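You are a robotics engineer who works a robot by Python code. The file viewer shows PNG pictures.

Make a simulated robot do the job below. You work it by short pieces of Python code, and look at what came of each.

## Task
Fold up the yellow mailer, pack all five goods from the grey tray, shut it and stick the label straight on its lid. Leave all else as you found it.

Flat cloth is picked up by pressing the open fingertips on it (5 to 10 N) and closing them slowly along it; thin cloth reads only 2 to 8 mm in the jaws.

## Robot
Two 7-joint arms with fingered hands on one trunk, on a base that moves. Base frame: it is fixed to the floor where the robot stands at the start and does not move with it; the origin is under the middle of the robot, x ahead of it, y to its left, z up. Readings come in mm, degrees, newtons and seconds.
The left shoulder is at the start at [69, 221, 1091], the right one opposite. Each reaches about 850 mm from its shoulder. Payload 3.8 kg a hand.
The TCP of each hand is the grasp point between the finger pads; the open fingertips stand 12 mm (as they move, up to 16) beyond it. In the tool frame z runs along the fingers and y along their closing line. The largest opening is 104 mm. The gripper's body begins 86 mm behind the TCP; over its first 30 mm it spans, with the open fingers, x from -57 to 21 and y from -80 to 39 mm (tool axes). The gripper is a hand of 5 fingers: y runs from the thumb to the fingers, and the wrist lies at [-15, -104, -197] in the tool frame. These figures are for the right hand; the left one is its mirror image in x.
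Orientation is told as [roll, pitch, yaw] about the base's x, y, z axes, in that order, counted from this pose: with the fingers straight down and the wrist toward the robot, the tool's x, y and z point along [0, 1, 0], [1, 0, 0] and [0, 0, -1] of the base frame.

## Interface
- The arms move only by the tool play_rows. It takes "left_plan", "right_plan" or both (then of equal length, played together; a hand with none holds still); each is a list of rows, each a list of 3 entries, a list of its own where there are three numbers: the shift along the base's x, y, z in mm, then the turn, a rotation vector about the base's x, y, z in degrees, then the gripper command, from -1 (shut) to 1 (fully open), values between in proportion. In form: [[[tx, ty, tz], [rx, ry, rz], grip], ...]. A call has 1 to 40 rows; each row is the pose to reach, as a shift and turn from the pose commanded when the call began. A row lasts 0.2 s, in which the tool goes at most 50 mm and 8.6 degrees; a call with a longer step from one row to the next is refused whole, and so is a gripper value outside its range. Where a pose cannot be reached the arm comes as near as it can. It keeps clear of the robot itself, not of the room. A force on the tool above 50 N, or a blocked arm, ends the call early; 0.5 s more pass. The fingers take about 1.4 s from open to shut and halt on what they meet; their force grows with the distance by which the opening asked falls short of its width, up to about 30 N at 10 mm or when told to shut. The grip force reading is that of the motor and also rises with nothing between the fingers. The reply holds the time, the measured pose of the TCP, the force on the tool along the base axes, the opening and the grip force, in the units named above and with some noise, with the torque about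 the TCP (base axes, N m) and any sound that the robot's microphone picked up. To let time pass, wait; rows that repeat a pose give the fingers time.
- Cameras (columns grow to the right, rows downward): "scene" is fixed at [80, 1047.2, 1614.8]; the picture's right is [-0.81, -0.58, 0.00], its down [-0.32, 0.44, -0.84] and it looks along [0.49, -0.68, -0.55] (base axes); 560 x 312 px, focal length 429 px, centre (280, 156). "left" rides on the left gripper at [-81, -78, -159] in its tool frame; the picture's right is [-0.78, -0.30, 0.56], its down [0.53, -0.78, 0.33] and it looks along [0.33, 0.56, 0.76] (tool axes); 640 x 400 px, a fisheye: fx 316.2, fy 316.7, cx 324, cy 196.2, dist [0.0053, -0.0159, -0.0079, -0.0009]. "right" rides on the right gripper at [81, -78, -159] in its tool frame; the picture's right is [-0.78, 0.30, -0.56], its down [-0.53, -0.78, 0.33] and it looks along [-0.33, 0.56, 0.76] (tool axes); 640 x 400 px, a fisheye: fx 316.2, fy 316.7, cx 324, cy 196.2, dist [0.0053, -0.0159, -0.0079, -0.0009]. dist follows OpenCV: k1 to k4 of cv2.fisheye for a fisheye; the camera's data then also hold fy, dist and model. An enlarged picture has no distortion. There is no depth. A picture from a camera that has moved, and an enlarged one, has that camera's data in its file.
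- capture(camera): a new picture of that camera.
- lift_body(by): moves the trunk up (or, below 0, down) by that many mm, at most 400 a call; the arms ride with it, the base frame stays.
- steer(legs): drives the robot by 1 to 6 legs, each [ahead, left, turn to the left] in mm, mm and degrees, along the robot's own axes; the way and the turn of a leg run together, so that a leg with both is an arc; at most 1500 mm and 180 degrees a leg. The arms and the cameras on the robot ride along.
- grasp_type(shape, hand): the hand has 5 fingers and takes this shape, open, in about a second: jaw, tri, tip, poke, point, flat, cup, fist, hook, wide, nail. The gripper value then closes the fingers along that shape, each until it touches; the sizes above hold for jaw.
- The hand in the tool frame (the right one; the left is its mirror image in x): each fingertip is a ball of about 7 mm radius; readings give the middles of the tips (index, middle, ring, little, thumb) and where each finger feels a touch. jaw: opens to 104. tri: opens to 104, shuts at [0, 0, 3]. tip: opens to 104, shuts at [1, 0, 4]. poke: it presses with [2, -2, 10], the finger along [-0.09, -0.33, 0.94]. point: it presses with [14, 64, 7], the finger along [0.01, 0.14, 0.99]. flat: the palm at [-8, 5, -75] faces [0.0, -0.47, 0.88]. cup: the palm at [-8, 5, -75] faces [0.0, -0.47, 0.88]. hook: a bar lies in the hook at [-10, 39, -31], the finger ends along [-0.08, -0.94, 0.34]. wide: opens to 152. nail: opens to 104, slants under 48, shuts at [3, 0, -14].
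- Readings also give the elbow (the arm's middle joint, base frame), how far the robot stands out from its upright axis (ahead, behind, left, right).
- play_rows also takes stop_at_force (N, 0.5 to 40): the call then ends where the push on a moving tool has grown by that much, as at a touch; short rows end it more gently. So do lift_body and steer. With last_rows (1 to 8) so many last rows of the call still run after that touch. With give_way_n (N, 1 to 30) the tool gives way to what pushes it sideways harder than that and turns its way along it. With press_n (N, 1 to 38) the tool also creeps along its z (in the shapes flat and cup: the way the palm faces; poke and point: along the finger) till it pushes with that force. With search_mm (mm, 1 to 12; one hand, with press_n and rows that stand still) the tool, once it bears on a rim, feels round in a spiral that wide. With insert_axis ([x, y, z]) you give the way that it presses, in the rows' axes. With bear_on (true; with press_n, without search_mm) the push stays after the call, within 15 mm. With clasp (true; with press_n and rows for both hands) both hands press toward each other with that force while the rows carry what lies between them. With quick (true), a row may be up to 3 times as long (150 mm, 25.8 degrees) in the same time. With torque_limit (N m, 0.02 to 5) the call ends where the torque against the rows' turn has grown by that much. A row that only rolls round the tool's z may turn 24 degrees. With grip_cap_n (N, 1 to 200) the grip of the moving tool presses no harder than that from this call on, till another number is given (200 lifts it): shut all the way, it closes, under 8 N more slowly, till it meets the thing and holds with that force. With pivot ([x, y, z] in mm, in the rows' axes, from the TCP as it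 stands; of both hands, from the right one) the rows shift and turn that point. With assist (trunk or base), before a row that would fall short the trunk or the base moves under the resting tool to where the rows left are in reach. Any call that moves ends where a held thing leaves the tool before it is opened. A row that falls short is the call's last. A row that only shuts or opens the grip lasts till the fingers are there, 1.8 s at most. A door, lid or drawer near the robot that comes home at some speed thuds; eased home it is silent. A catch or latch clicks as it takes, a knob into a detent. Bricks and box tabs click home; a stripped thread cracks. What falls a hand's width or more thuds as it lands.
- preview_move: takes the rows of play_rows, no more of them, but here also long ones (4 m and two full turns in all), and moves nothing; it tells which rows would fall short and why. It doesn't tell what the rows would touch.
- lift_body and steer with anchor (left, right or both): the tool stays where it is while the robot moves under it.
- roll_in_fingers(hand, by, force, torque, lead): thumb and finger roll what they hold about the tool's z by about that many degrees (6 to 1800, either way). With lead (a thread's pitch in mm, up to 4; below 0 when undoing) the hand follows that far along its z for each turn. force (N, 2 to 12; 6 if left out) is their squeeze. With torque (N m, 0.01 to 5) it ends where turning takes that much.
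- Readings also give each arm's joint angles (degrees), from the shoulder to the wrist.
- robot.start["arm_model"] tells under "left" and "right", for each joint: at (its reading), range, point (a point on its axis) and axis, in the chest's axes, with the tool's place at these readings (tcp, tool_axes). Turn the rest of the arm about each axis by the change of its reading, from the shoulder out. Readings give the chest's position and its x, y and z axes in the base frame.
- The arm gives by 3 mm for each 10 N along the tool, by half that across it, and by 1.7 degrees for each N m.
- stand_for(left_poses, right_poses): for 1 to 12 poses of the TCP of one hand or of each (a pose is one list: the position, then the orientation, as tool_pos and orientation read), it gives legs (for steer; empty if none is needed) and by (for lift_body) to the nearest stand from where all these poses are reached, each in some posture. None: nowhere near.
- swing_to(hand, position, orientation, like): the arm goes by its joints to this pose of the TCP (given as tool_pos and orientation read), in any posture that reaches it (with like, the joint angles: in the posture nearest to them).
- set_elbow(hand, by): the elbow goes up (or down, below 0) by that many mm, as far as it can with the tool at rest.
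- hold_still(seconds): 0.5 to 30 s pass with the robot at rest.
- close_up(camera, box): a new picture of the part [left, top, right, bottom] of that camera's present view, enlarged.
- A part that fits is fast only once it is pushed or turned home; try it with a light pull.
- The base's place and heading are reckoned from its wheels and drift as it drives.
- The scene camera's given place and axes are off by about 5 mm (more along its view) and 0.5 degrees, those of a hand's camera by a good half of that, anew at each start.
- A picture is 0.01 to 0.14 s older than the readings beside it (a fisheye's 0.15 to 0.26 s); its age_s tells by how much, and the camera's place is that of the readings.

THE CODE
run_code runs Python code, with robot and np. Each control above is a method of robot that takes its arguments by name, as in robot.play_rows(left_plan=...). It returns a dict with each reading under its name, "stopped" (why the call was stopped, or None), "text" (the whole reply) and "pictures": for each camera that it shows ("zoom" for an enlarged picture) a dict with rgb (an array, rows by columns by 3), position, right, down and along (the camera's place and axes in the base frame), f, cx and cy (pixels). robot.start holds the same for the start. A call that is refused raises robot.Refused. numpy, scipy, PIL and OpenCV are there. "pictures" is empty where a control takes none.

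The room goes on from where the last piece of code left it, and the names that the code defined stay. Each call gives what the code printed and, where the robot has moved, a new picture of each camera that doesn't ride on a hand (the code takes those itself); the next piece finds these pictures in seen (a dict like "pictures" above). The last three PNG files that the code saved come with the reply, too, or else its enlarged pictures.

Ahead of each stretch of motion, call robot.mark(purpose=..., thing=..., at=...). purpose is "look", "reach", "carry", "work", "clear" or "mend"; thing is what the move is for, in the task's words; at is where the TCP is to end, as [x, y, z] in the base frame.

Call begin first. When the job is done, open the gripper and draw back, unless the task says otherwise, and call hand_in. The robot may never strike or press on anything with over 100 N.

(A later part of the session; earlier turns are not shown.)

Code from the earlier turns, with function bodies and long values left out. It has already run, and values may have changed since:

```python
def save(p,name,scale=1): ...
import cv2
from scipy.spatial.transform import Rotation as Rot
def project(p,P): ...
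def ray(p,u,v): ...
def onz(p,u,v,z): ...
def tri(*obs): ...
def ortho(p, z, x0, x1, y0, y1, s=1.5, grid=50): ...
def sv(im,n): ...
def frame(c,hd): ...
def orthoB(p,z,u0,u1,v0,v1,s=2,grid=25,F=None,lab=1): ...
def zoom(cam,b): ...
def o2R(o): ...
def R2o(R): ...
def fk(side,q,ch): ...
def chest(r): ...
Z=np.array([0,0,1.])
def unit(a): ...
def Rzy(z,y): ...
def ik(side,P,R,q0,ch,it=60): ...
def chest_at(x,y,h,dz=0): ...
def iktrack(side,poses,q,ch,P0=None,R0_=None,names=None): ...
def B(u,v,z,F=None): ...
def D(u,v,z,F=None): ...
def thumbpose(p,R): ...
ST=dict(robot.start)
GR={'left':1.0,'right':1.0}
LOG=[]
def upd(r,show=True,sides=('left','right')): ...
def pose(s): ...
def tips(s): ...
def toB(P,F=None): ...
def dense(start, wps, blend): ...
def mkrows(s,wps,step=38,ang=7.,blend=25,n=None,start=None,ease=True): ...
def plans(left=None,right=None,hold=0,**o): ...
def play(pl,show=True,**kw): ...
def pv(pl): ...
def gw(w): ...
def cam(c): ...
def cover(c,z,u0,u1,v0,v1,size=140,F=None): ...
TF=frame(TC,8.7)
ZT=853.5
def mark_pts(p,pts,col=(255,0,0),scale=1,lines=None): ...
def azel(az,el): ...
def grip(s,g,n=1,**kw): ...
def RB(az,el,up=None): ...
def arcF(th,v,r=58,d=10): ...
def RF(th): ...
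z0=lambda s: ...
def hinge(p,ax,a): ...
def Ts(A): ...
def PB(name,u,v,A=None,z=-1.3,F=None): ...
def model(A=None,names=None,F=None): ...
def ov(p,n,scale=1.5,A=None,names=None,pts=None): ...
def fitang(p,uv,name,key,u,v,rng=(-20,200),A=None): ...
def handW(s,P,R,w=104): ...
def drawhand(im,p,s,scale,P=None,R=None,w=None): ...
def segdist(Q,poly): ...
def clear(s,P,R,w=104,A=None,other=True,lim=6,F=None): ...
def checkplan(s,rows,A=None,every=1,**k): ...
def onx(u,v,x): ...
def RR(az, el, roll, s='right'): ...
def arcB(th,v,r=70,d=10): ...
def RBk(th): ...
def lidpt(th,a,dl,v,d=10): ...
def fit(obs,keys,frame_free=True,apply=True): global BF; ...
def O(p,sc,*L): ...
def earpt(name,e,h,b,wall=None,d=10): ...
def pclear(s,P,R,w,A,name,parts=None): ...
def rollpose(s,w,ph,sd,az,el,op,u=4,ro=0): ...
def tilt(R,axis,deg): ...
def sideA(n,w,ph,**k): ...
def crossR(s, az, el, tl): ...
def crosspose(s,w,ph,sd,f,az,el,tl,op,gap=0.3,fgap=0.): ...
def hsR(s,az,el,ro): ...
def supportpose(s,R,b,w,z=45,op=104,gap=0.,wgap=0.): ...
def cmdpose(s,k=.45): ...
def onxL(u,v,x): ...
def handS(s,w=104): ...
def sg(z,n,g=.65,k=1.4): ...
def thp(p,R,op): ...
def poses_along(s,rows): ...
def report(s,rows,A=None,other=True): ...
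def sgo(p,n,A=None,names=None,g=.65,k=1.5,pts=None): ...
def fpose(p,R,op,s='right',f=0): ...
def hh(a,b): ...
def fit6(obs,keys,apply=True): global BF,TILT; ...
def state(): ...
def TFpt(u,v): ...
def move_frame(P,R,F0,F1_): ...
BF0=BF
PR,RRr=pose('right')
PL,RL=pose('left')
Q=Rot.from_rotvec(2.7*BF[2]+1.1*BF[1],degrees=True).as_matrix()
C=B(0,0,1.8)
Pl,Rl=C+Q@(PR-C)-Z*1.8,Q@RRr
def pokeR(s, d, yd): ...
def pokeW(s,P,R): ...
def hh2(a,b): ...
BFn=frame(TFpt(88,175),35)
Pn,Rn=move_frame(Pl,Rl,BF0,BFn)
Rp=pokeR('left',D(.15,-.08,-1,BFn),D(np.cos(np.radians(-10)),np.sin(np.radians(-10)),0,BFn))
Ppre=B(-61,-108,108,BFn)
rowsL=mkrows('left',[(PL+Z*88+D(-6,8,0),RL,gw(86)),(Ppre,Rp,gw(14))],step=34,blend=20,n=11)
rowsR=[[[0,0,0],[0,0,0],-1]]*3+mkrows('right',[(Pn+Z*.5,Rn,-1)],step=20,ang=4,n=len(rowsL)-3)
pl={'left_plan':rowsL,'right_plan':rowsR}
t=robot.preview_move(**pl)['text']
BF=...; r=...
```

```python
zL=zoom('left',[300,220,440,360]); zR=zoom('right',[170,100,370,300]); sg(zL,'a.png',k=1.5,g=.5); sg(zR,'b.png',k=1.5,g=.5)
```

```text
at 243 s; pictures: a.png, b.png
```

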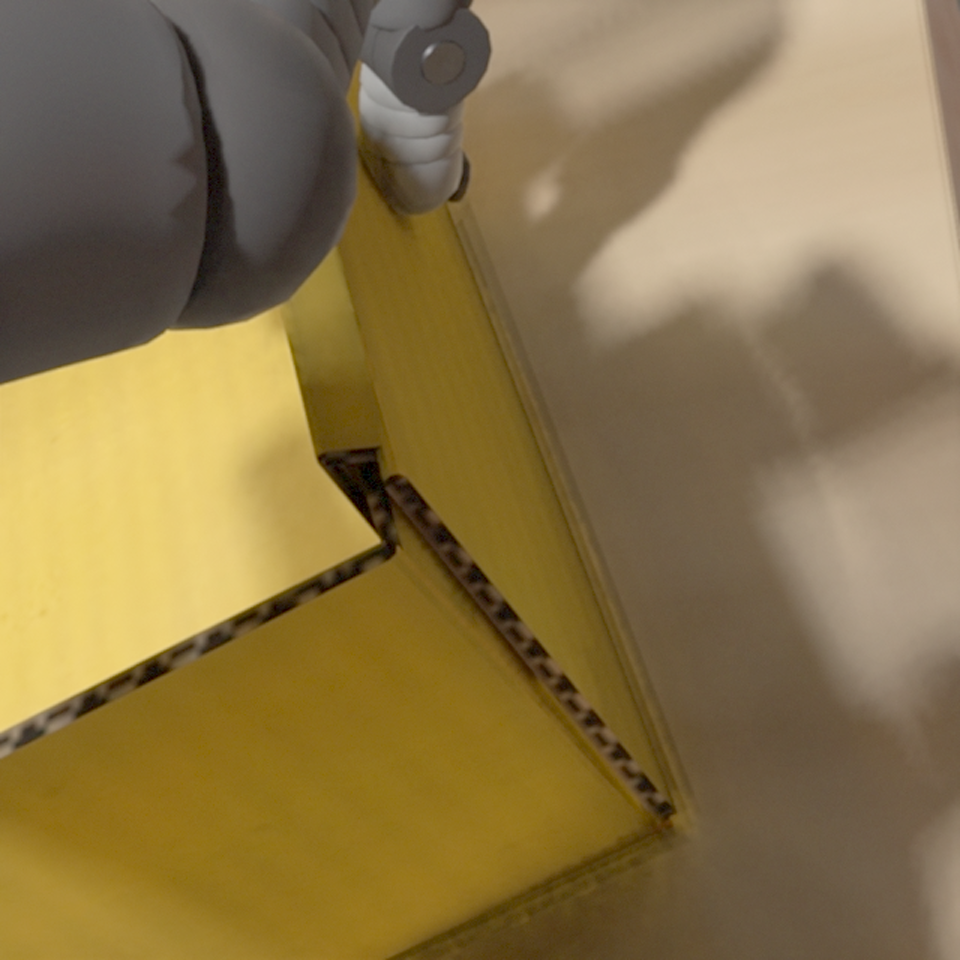

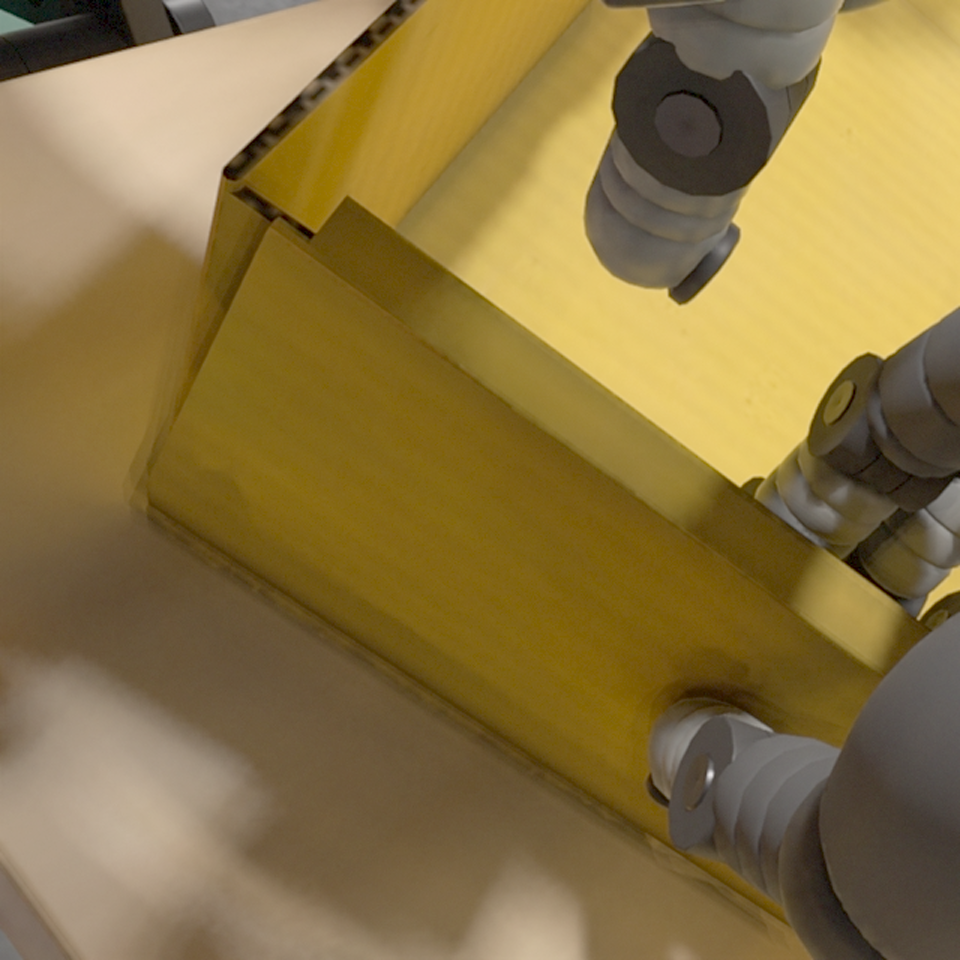

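```python
k=1.5
for nm,a,b in [('strip in front',(319,455),(348,196)),('strip out front',(379,447),(312,238)),('outer top front',(398,476),(274,219)),('outer bottom front',(674,815),(147,503)),('front wall top',(394,553),(225,174))]:
    X,e=tri((zL,a[0]/k,a[1]/k),(zR,b[0]/k,b[1]/k)); print(nm,toB(X),e)
print('edge further', toB(onz(zR,740/k,487/k,ZT+77.5)) , toB(onz(zR,348/k,196/k,ZT+77.5)))
tp=tips('left')[0]; print(project(zR,tp)*k, project(zR,tips('right')[4])*k, project(zL,tips('right')[4])*k)
```

```text
strip in front [ -71.  -105.4   76.3] [0.1, 0.1]
strip out front [ -71.7 -111.1   73.5] [0.0, 0.0]
outer top front [ -76.1 -111.7   73.2] [0.2, 0.2]
outer bottom front [ -73.2 -112.2   -4.4] [0.4, 0.4]
front wall top [ -83.1 -108.2   71.1] [0.3, 0.3]
edge further [ -14.8 -109.9   77.5] [ -71.  -106.4   77.5]
[[560.34901634 150.78998142]] [[703.12743476 755.8611857 ]] [[406.24176754 160.10735919]]
at 243 s; pictures: none, as the robot has not moved
```

```python
c=robot.capture(camera='right'); print([k for k in c]); print(c['text'][:1500])
print(robot.preview_move(left_plan=[[[0,0,0],[0,0,0],GR['left']]])['text']); print(tips('left').round(1))
```

```text
['stopped', 'text', 'taken', 'pictures']
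taken
every row is in reach
left fingertips at the last pose, as now bent (base frame): [[615.0, -110.0, 960.0], [583.0, -106.0, 995.0], [569.0, -94.0, 998.0], [561.0, -83.0, 1002.0], [595.0, -123.0, 997.0]]
[[ 614.3 -108.8  959.7]
 [ 582.7 -105.2  995.3]
 [ 569.7  -92.7  996.6]
 [ 560.   -82.5 1002. ]
 [ 595.  -121.3  995.7]]
at 243 s; pictures: scene
```

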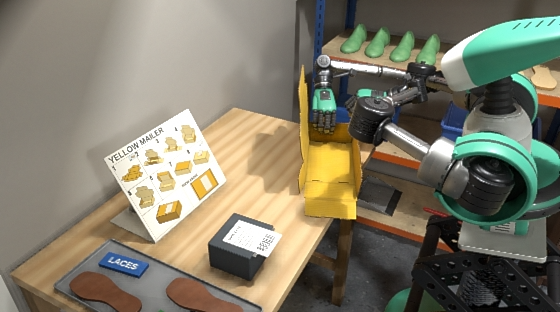

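```python
zR2=zoom('right',[170,0,450,280])
im=np.clip((zR2['rgb']/255.)**.5*255,0,255).astype(np.uint8); im=cv2.resize(im,None,fx=1.5,fy=1.5,interpolation=cv2.INTER_CUBIC)
for s in ('left','right'):
    for i,X in enumerate(tips(s)):
        u,v=project(zR2,X)[0]*1.5; rr=1.5*zR2['f']*7/np.linalg.norm(X-zR2['position'])
        if abs(u)<3000 and abs(v)<3000: cv2.circle(im,(int(u),int(v)),int(rr),(255,0,0),1); cv2.putText(im,s[0]+str(i),(int(u),int(v)),0,.5,(255,0,0))
sv(im,'a.png')
zL2=zoom('left',[240,110,400,270])
im=np.clip((zL2['rgb']/255.)**.5*255,0,255).astype(np.uint8); im=cv2.resize(im,None,fx=1.5,fy=1.5,interpolation=cv2.INTER_CUBIC)
for s in ('left','right'):
    for i,X in enumerate(tips(s)):
        u,v=project(zL2,X)[0]*1.5; rr=1.5*zL2['f']*7/np.linalg.norm(X-zL2['position'])
        if abs(u)<3000 and abs(v)<3000: cv2.circle(im,(int(u),int(v)),int(rr),(255,0,0),1); cv2.putText(im,s[0]+str(i),(int(u),int(v)),0,.5,(255,0,0))
sv(im,'b.png')
```

```text
at 243 s; pictures: a.png, b.png
```

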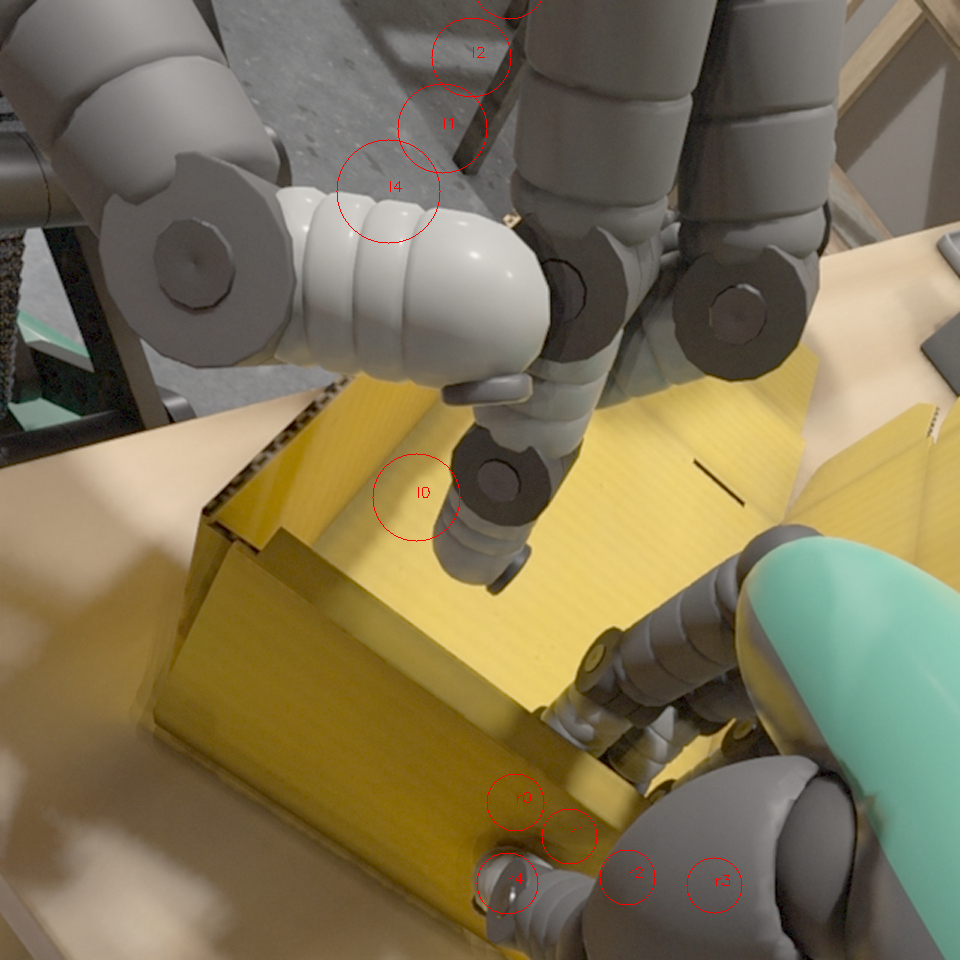

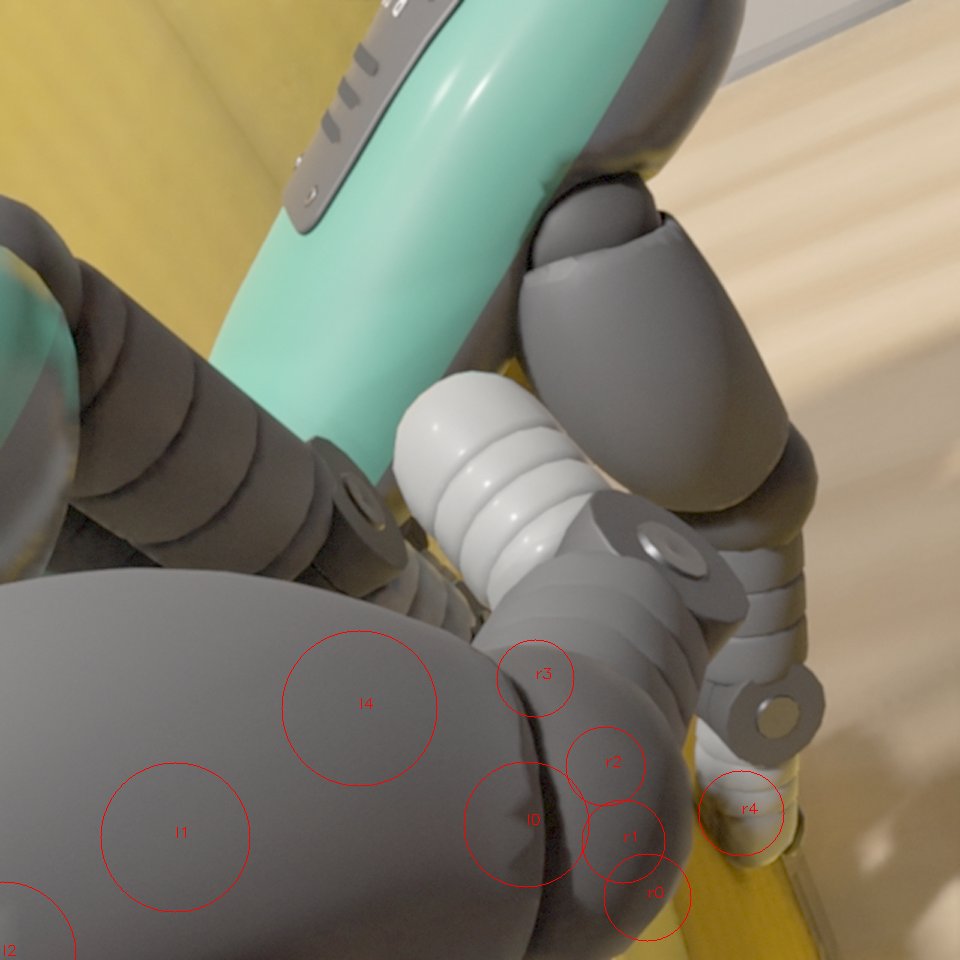

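```python
X,e=tri((zR2,490/1.5,305/1.5),(zL2,470/1.5,445/1.5)); P,R=pose('left'); print('seen thumb in tool',np.round((X-P)@R,1),e)
r=upd(robot.hold_still(seconds=.5)); print(r['left_fingertips'])
def tipsov(z,n,k=1.5,g=.5):
    im=np.clip((z['rgb']/255.)**g*255,0,255).astype(np.uint8); im=cv2.resize(im,None,fx=k,fy=k,interpolation=cv2.INTER_CUBIC)
    for s in ('left','right'):
        for i,X in enumerate(tips(s)):
            u,v=project(z,X)[0]*k; rr=k*z['f']*7/np.linalg.norm(X-z['position'])
            if abs(u)<3000 and abs(v)<3000: cv2.circle(im,(int(u),int(v)),int(rr),(255,0,0),1); cv2.putText(im,s[0]+str(i),(int(u),int(v)),0,.5,(255,0,0))
    sv(im,n)
zR2=zoom('right',[170,0,450,280]); tipsov(zR2,'a.png')
```

```text
seen thumb in tool [-27.6  21.2 -34.4] [0.5, 0.5]
t 243.6 stopped: None | 
  L [609.2, -109.1, 961.1] [-9.0, -28.4, 26.7] F [0.0, 0.4, 0.6] w 0.0 g 0.0 elb [ 427.  175. 1128.] q [110, -15, -96, 90, 36, -109, 117]
     left_mean force [0.12, 0.11, 0.25]
  R [671.7, -77.2, 896.9] [2.2, -3.3, 126.3] F [-0.5, 1.4, 4.4] w 9.2 g 15.3 elb [ 475. -322. 1056.] q [92, 38, -73, 67, 119, -98, -85]
     right_mean force [0.76, 1.18, 4.01]
     right_touch [[5.8, 6.2, 3.5], [-9.9, 4.9, 2.1], [-26.7, 2.5, -0.4], None, [0.0, -3.6, 1.5]]
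[[-1.6, 0.9, 2.6], [9.6, -3.4, -45.9], [25.3, -8.6, -55.1], [37.5, -7.5, -61.5], [-7.1, -3.8, -41.2]]
at 244 s; pictures: scene, a.png
```

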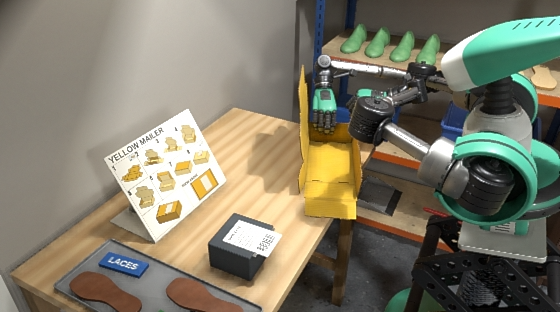

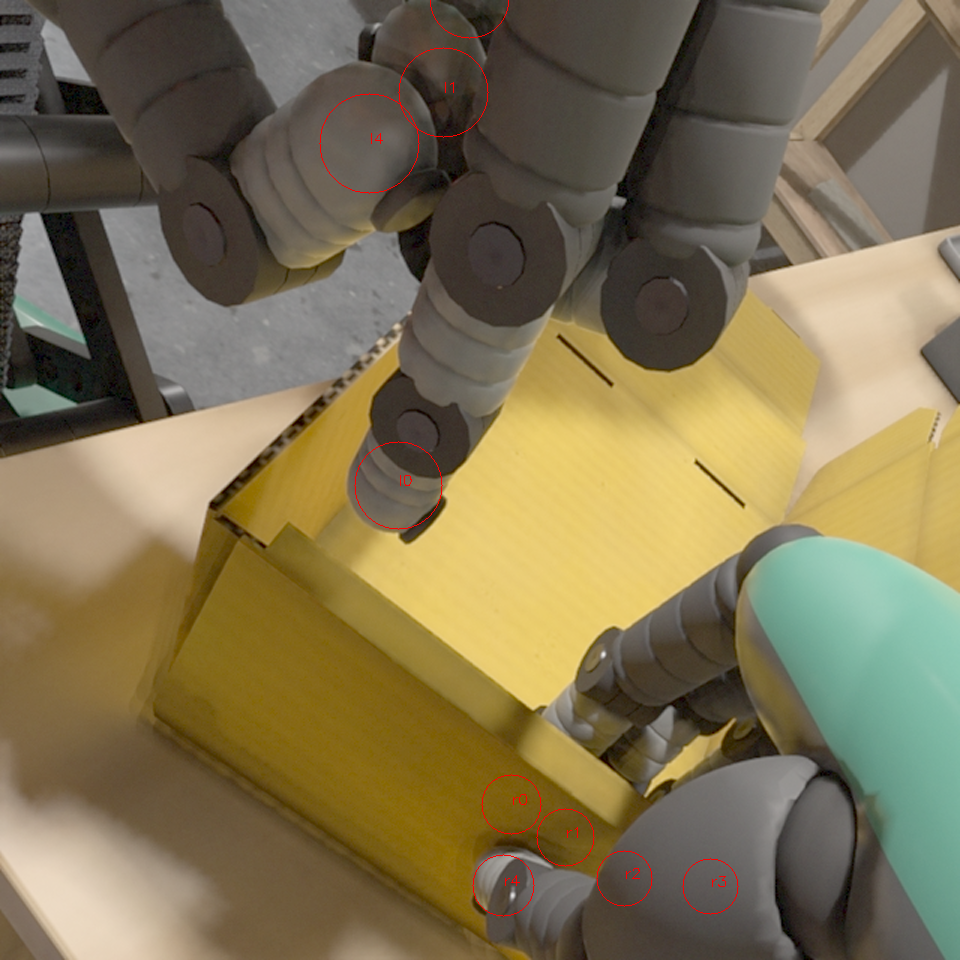

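```python
zL=zoom('left',[300,220,440,360]); zR=zoom('right',[170,100,370,300]); sg(zL,'a.png',k=1.5,g=.5); sg(zR,'b.png',k=1.5,g=.5)
```

```text
at 244 s; pictures: a.png, b.png
```

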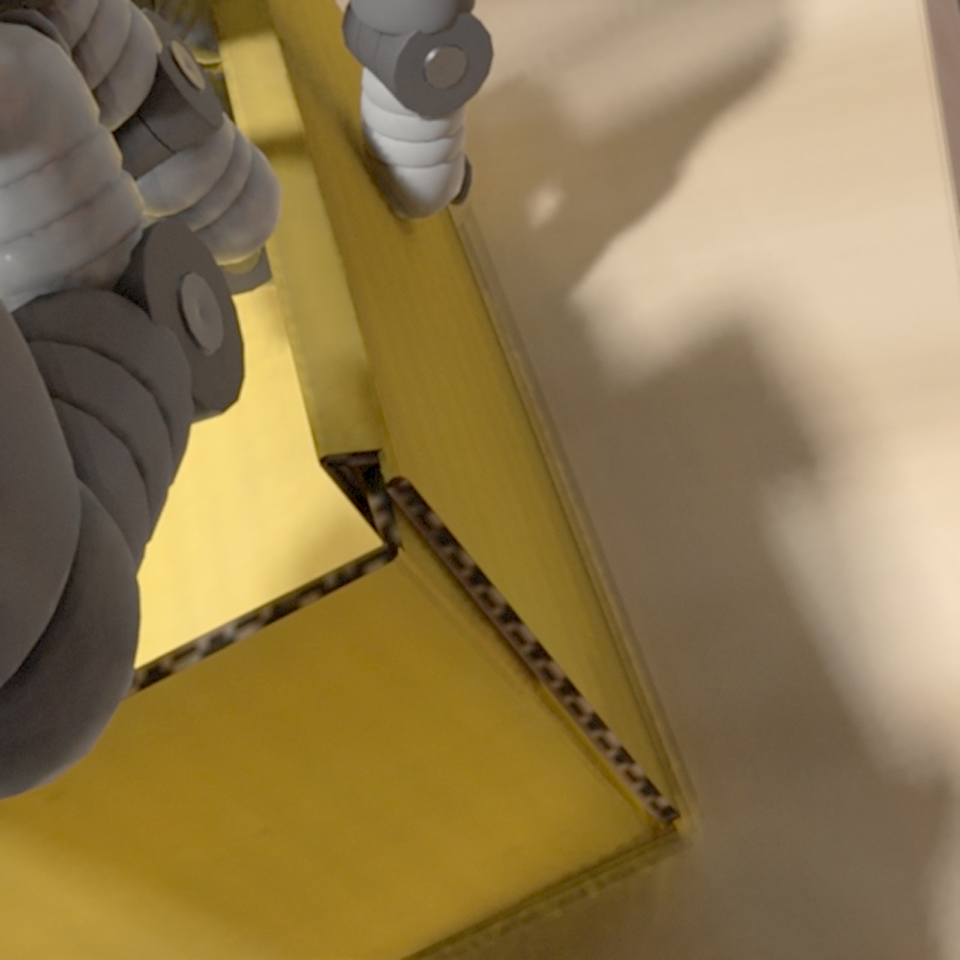

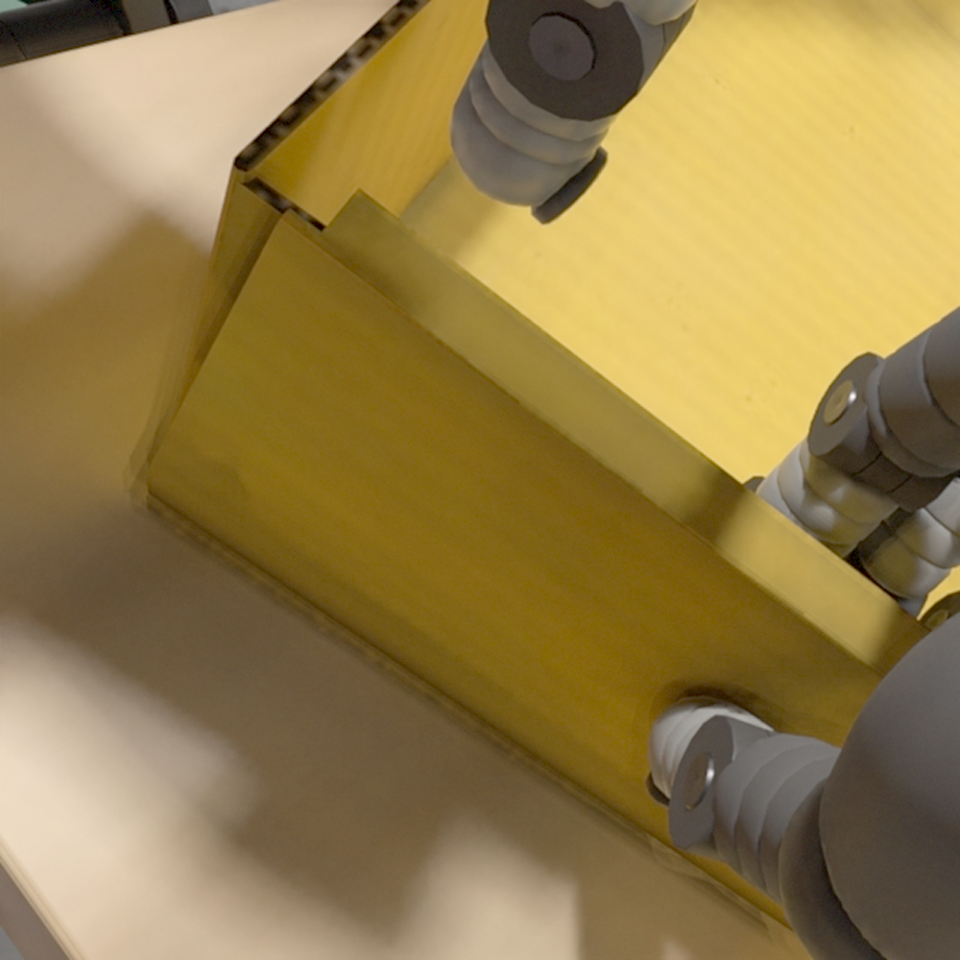

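```python
k=1.5
for nm,a,b in [('strip in front',(321,459),(359,190)),('strip out front',(381,451),(324,230)),('outer top front',(400,479),(287,210)),('outer bottom front',(678,818),(148,495)),('front wall top',(397,555),(235,163))]:
    X,e=tri((zL,a[0]/k,a[1]/k),(zR,b[0]/k,b[1]/k)); print(nm,toB(X),e)
E0,_=tri((zL,321/k,459/k),(zR,359/k,190/k))
print('edge further R', toB(onz(zR,740/k,483/k,E0[2])),' L',toB(onz(zL,218/k,40/k,E0[2])))
X,e=tri((zL,212/k,195/k),(zR,522/k,138/k)); print('left tip seen',toB(X),e,'read',toB(tips('left')[0]))
```

```text
strip in front [ -70.2 -104.4   76. ] [1.0, 1.0]
strip out front [ -70.9 -110.1   73.4] [1.2, 1.2]
outer top front [ -75.3 -110.6   73.1] [1.4, 1.4]
outer bottom front [ -73.  -111.6   -4.3] [0.6, 0.6]
front wall top [ -82.6 -107.3   71.4] [0.9, 0.9]
edge further R [ -13.8 -107.6   76. ]  L [  11.6 -112.1   76. ]
left tip seen [ -59.3 -110.8  104.9] [0.6, 0.6] read [ -58.6 -109.7  106. ]
at 244 s; pictures: none, as the robot has not moved
```

```python
PL,RL=pose('left'); ref=np.array(ST['left_fingertips'][0])
tgt=lambda z: B(-49,-106,z)-RL@ref
robot.mark(purpose='work',thing='top of the right inner wall',at=tgt(80).tolist())
r=play(plans(left=[(tgt(88),RL)],step=14),show=False); print(toB(tips('left')[0]))
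d=tgt(64)-pose('left')[0]
n=10
r=play({'left_plan':[[(d*(i+1)/n).tolist(),[0,0,0],GR['left']] for i in range(n)],'right_plan':[[[0,0,-min(3,.5*(i+1))],[0,0,0],-1] for i in range(n)]},stop_at_force=35); state()
print([l for l in r['text'].split('\n') if 'sound' in l or 'click' in l])
zL=zoom('left',[280,190,440,350]); zR=zoom('right',[170,100,370,300]); sg(zL,'a.png',k=1.2,g=.5); sg(zR,'b.png',k=1.2,g=.5)
```

```text
[ -49.9 -105.9   88.1]
t 246.9 stopped: None | left joints allow a turn about the tool's z of: [200.0, -30.0] / right joints allow a turn about the tool's z of: [260.0, -80.0]
  L [613.3, -102.3, 935.5] [-10.3, -29.5, 27.5] F [-0.5, -1.8, 33.0] w 0.0 g 0.1 elb [ 431.  185. 1071.] q [98, -13, -94, 91, 22, -111, 113]
     left_touch [[-0.9, 2.4, 8.9], None, None, None, None]
  R [671.3, -77.1, 896.4] [1.9, -3.0, 126.4] F [5.2, 0.7, 5.3] w 9.2 g 14.9 elb [ 474. -318. 1055.] q [92, 38, -73, 66, 119, -97, -86]
     right_touch [[6.7, 7.3, 3.5], [-10.4, 5.3, 1.8], [-27.4, 2.5, -1.0], None, [1.3, -2.3, 2.1]]
left [[-49.2, -107.0, 80.1], [-74.8, -83.5, 118.1], [-80.1, -65.6, 121.0], [-79.4, -52.4, 125.1], [-76.8, -100.0, 116.3]]
  F(box axes) [-1.4 -1.2 33. ]
  touch 0 [ -47.  -107.5   75.7]
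right [[2.3, -105.9, 39.5], [19.7, -105.4, 39.5], [35.2, -107.3, 42.0], [52.1, -105.0, 55.1], [8.1, -124.9, 40.8]]
  F(box axes) [ 4.7 -2.4  5.3]
  touch 0 [   2.  -109.5   40. ]
  touch 1 [  19.2 -111.2   41. ]
  touch 2 [  36.4 -113.7   43.1]
  touch 4 [   7.7 -119.1   40.7]
[]
at 247 s; pictures: scene, a.png, b.png
```

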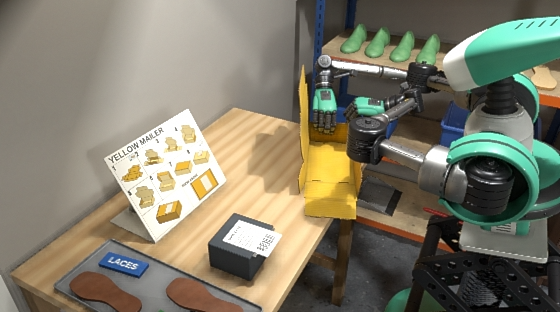

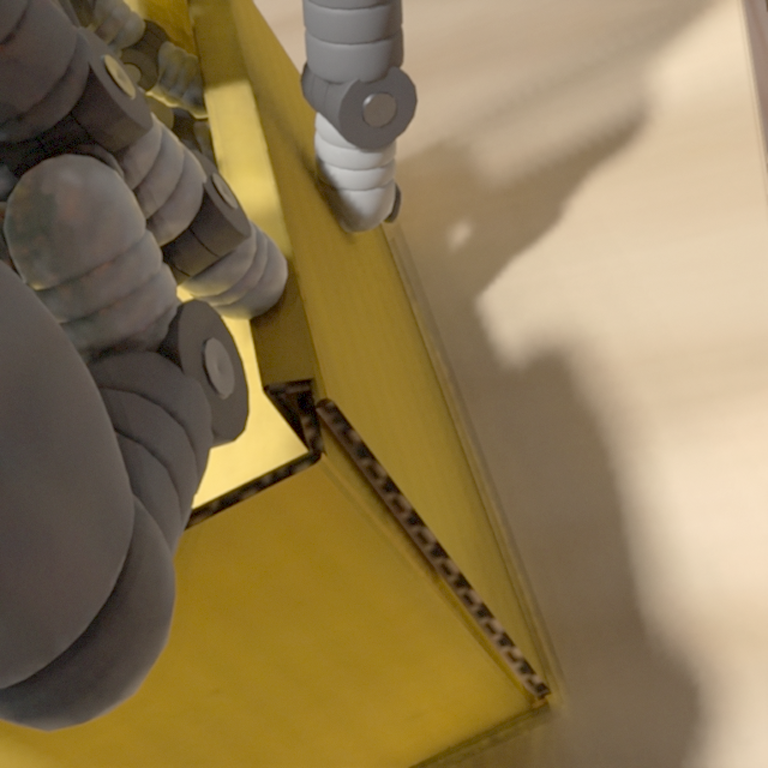

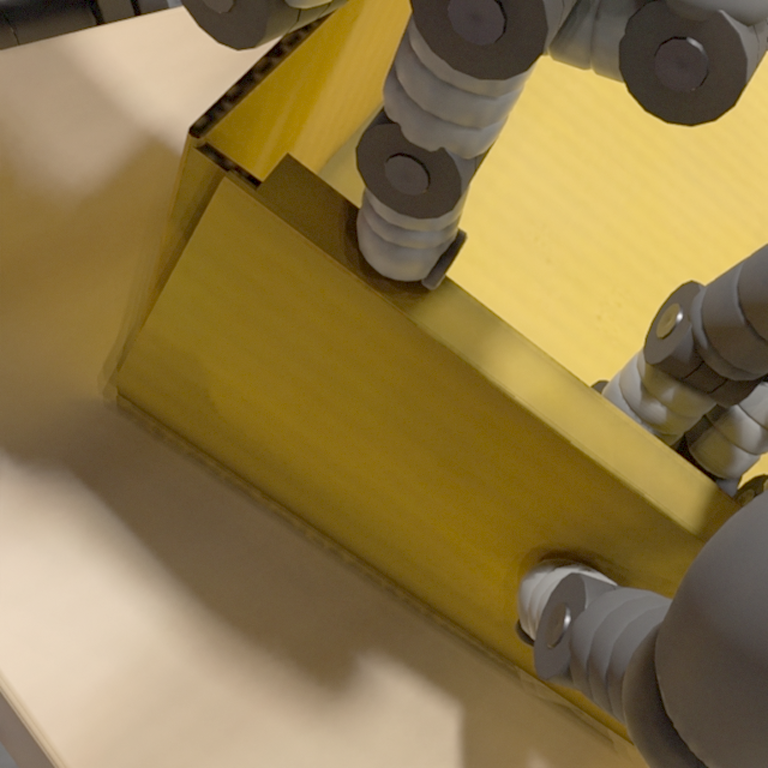

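```python
r=upd(robot.hold_still(seconds=.5))
pS=cam('scene'); c=project(pS,B(0,-110,30))[0]; print(c)
zS=zoom('scene',[c[0]-32,c[1]-24,c[0]+32,c[1]+24]); sg(zS,'a.png',k=1.5,g=.7)
zL=zoom('left',[320,235,400,315]); sg(zL,'b.png',k=1.5,g=.45)
zR=zoom('right',[190,110,270,190]); sg(zR,'c.png',k=1.5,g=.45)
```

```text
t 247.4 stopped: None | 
  L [613.0, -103.4, 935.2] [-10.3, -29.5, 27.4] F [-4.9, -0.7, 32.3] w 0.0 g 0.2 elb [ 430.  185. 1070.] q [98, -13, -94, 91, 22, -111, 113]
     left_mean force [-1.19, -1.92, 33.24]
     left_touch [[-1.4, 5.3, 9.4], None, None, None, None]
  R [671.1, -77.2, 896.5] [1.9, -3.0, 126.2] F [6.0, 0.6, 5.3] w 9.2 g 14.7 elb [ 474. -318. 1055.] q [92, 38, -73, 66, 119, -97, -86]
     right_mean force [5.11, 0.01, 5.62]
     right_touch [[6.5, 7.1, 4.5], [-9.9, 4.5, 2.2], [-26.7, 2.9, -0.3], None, [1.1, -3.0, 1.9]]
[334.80004953 134.26216101]
at 247 s; pictures: scene, a.png, b.png, c.png
```

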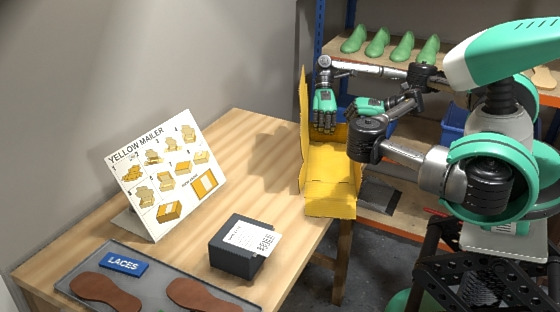

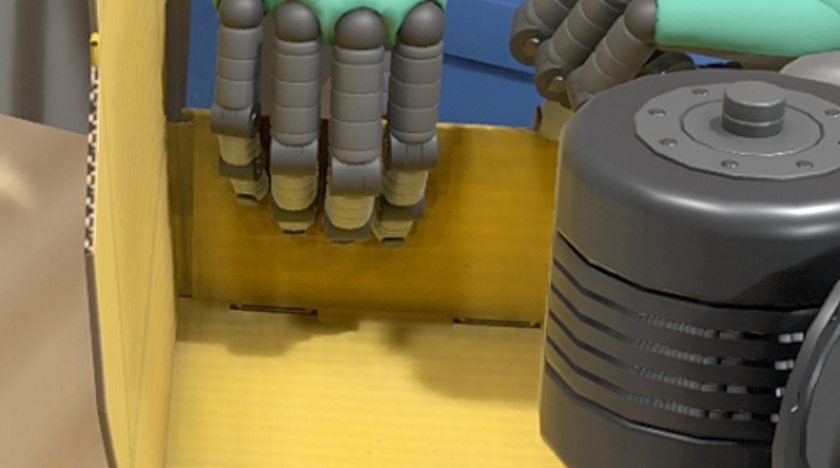

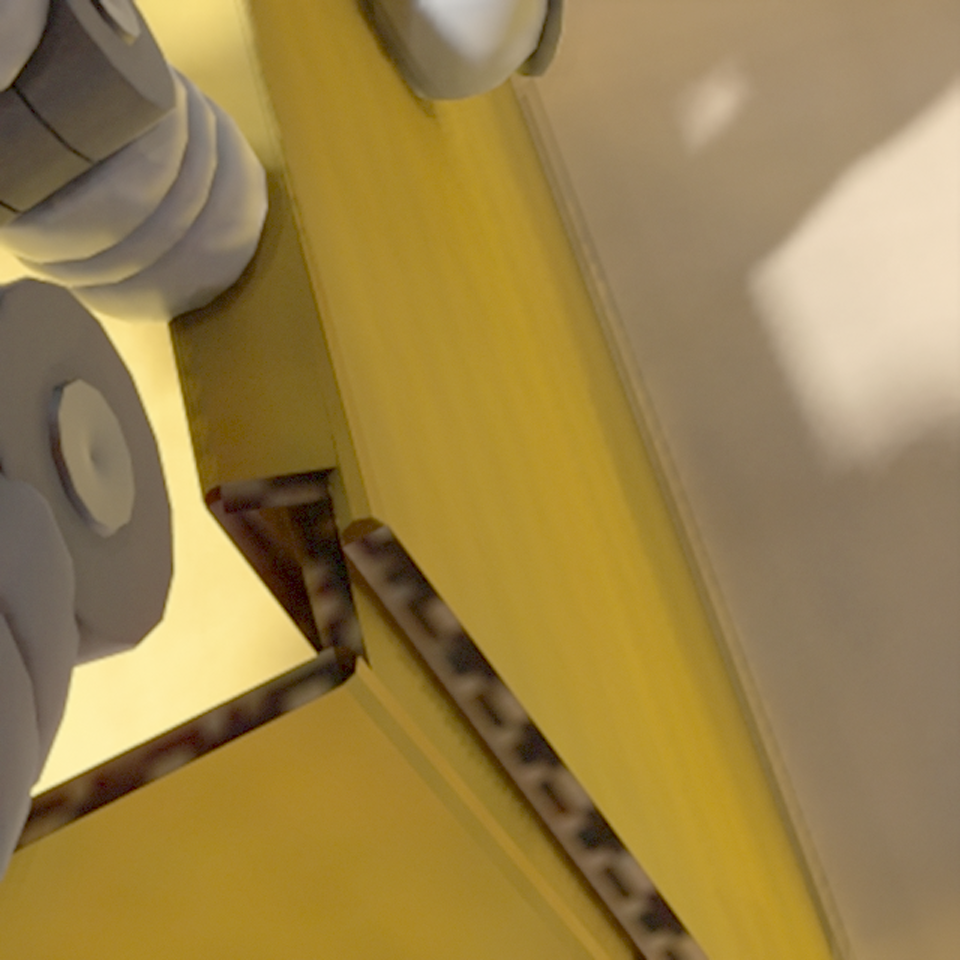

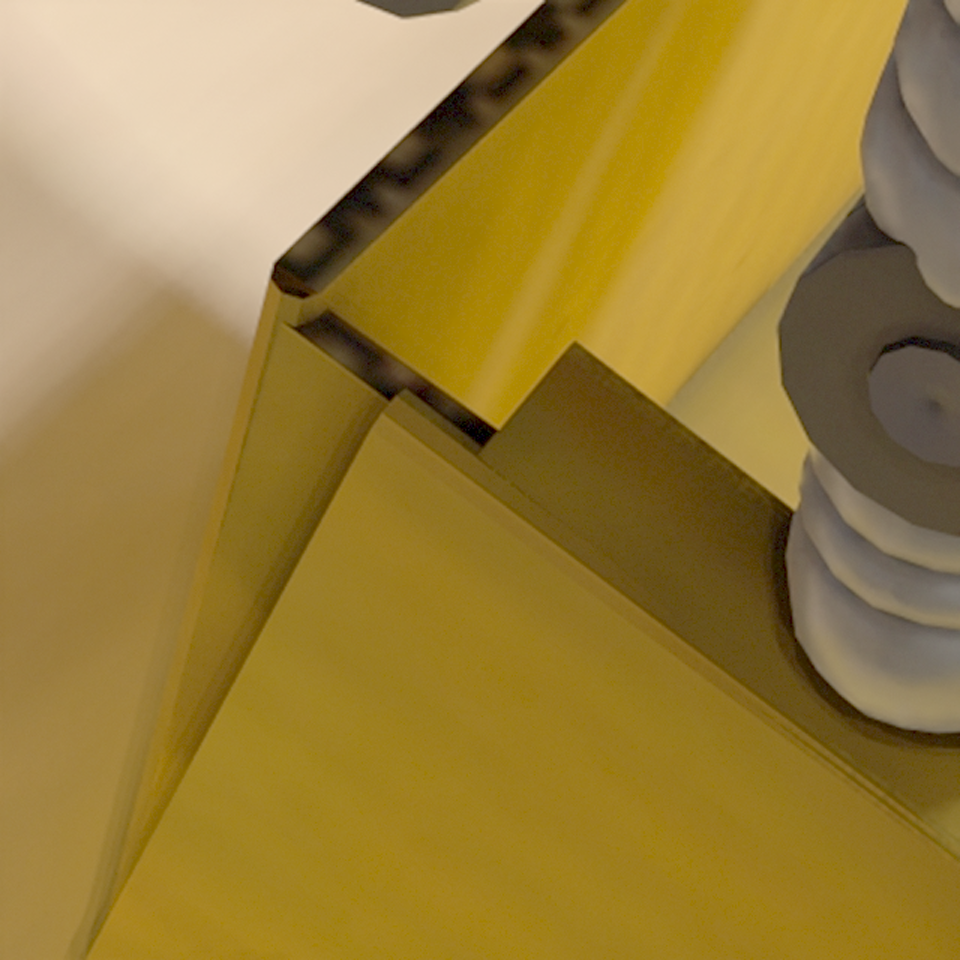

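```python
def slotzoom(n='a.png',v=-114):
    c=project(cam('scene'),B(0,v,2))[0]+np.array([-3,-1]); z=zoom('scene',[c[0]-24,c[1]-14,c[0]+24,c[1]+14]); sg(z,n,k=2,g=.7); return z
slotzoom('a.png')
robot.mark(purpose='work',thing='right inner wall against the ears',at=pose('right')[0].tolist())
r=play({'left_plan':[[[0,0,z],[0,0,0],GR['left']] for z in (6,12,12,12,12)],'right_plan':[[[0,0,0],[0,0,0],-1]]*5},grip_cap_n=200); state()
slotzoom('b.png')
```

```text
t 249.0 stopped: None | left joints allow a turn about the tool's z of: [200.0, -30.0] / right joints allow a turn about the tool's z of: [260.0, -80.0]
  L [614.6, -101.3, 937.8] [-9.4, -28.9, 27.1] F [3.1, 1.0, 12.6] w 0.0 g 0.0 elb [ 430.  183. 1071.] q [98, -13, -93, 91, 23, -111, 112]
     left_mean force [1.55, 1.34, 14.24]
     left_touch [[-2.2, 1.0, 9.2], None, None, None, None]
  R [671.6, -76.3, 896.8] [2.1, -3.2, 126.5] F [0.7, -2.0, 7.0] w 7.0 g 30.1 elb [ 475. -321. 1058.] q [92, 38, -73, 67, 119, -98, -86]
     right_mean force [0.63, -2.02, 6.74]
     right_touch [[3.5, 7.0, 2.7], [-10.4, 6.8, 2.6], [-29.0, 3.8, -0.5], None, [0.0, -2.7, 1.4]]
left [[-50.5, -107.1, 82.5], [-73.2, -84.1, 121.8], [-78.2, -66.1, 124.1], [-77.5, -53.0, 128.4], [-74.9, -100.4, 118.9]]
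  F(box axes) [ 3.1 -1.  12.6]
  touch 0 [ -46.8 -108.5   77.2]
right [[6.1, -105.0, 40.0], [19.1, -105.6, 40.3], [36.8, -107.7, 43.0], [51.5, -107.3, 55.1], [8.4, -122.8, 41.9]]
  F(box axes) [-0.6 -2.   7. ]
  touch 0 [   5.9 -109.3   41.1]
  touch 1 [  19.8 -109.1   40.7]
  touch 2 [  38.6 -111.8   42.9]
  touch 4 [   9.7 -119.    41.8]
at 249 s; pictures: scene, a.png, b.png
```

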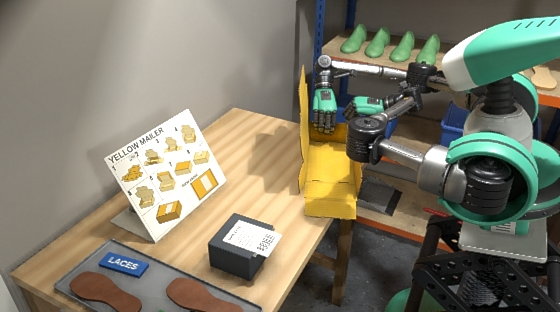

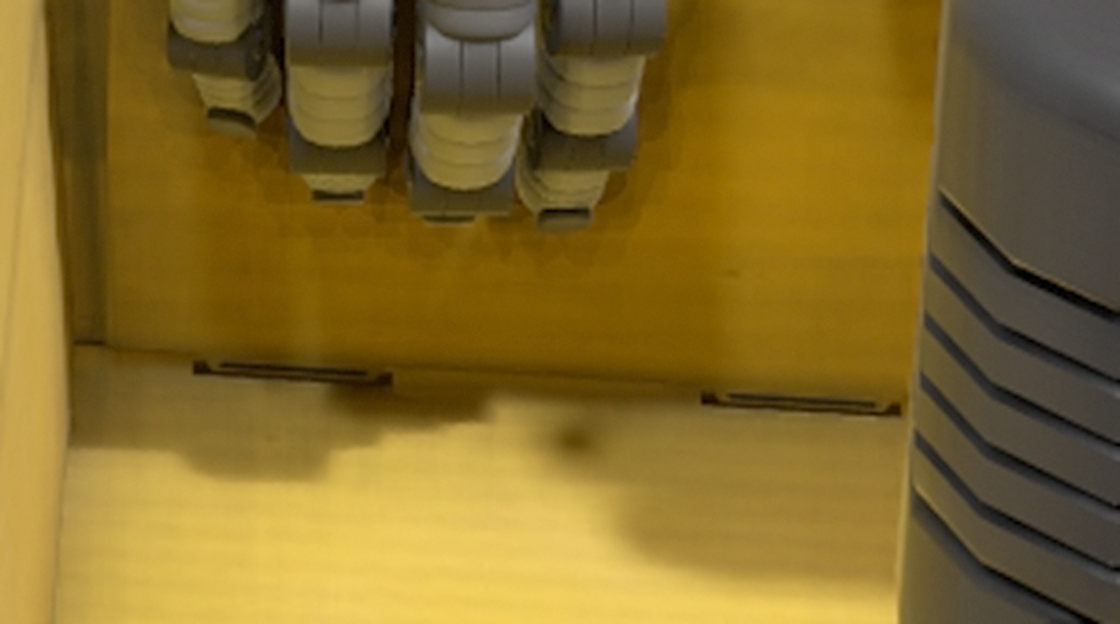

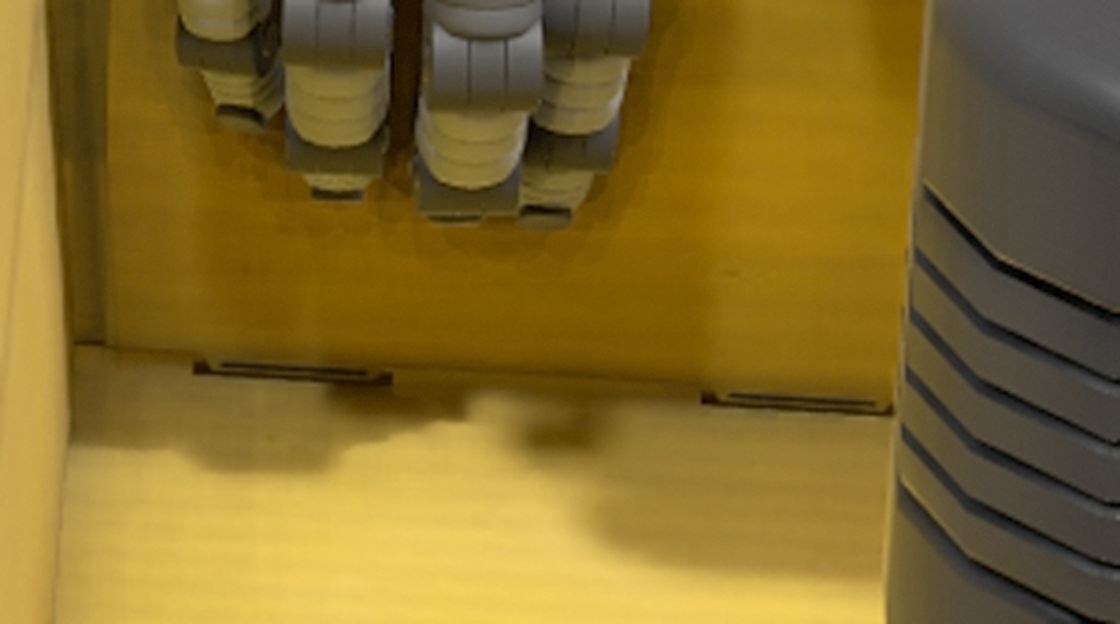

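```python
import re
print(set(re.sub(r'[-\d.]+','#',l.split(':')[0]) for t in LOG if t for l in t.split('\n')))
pS=cam('scene'); c=project(pS,B(0,270,0))[0]; print(c)
z=zoom('scene',[c[0]-34,c[1]-22,c[0]+30,c[1]+14]); sg(z,'a.png',k=2,g=.9)
pR=cam('right'); print(project(pR,B(40,274,0)),project(pR,B(0,114,0)))
c=project(pR,B(0,114,0))[0]; z=zoom('right',[c[0]-50,c[1]-50,c[0]+50,c[1]+50]); sg(z,'b.png',k=1.5,g=1.2)
c=project(pS,B(-39,-114,2))[0]+np.array([-3,-1]); z=zoom('scene',[c[0]-10,c[1]-6,c[0]+10,c[1]+6]); sg(z,'c.png',k=2,g=.7)
```

```text
{'right_grasp_force', 'stopped in row # (right hand)', 'left_fingertips', 'chest position', 'left_shape', 'right_orientation', 'left_mean force', 'left_wrist_torque', 'right_width', 'left_width', 'right_wrist_force', "right joints allow a turn about the tool's z of", 'right_touch', 'left_grasp_force', 'left_elbow', 'left_touch', 'stands out', "left joints allow a turn about the tool's z of", 'right_tool_pos', 'left_wrist_force', 'left_tool_pos', 'trunk travel left (down, up)', 'time_s', 'right_joint angles', 'chest axes', 'right_mean force', 'left_still pressing with', 'left_joint angles', 'right_wrist_torque', 'right_fingertips', 'stopped in row # (left hand)', 'right_shape', 'right_elbow', 'robot x, y, heading', 'left_orientation'}
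[347.45691096 215.77762297]
[[393.0668327   58.76190081]] [[352.58501762  91.34151057]]
at 249 s; pictures: a.png, b.png, c.png
```

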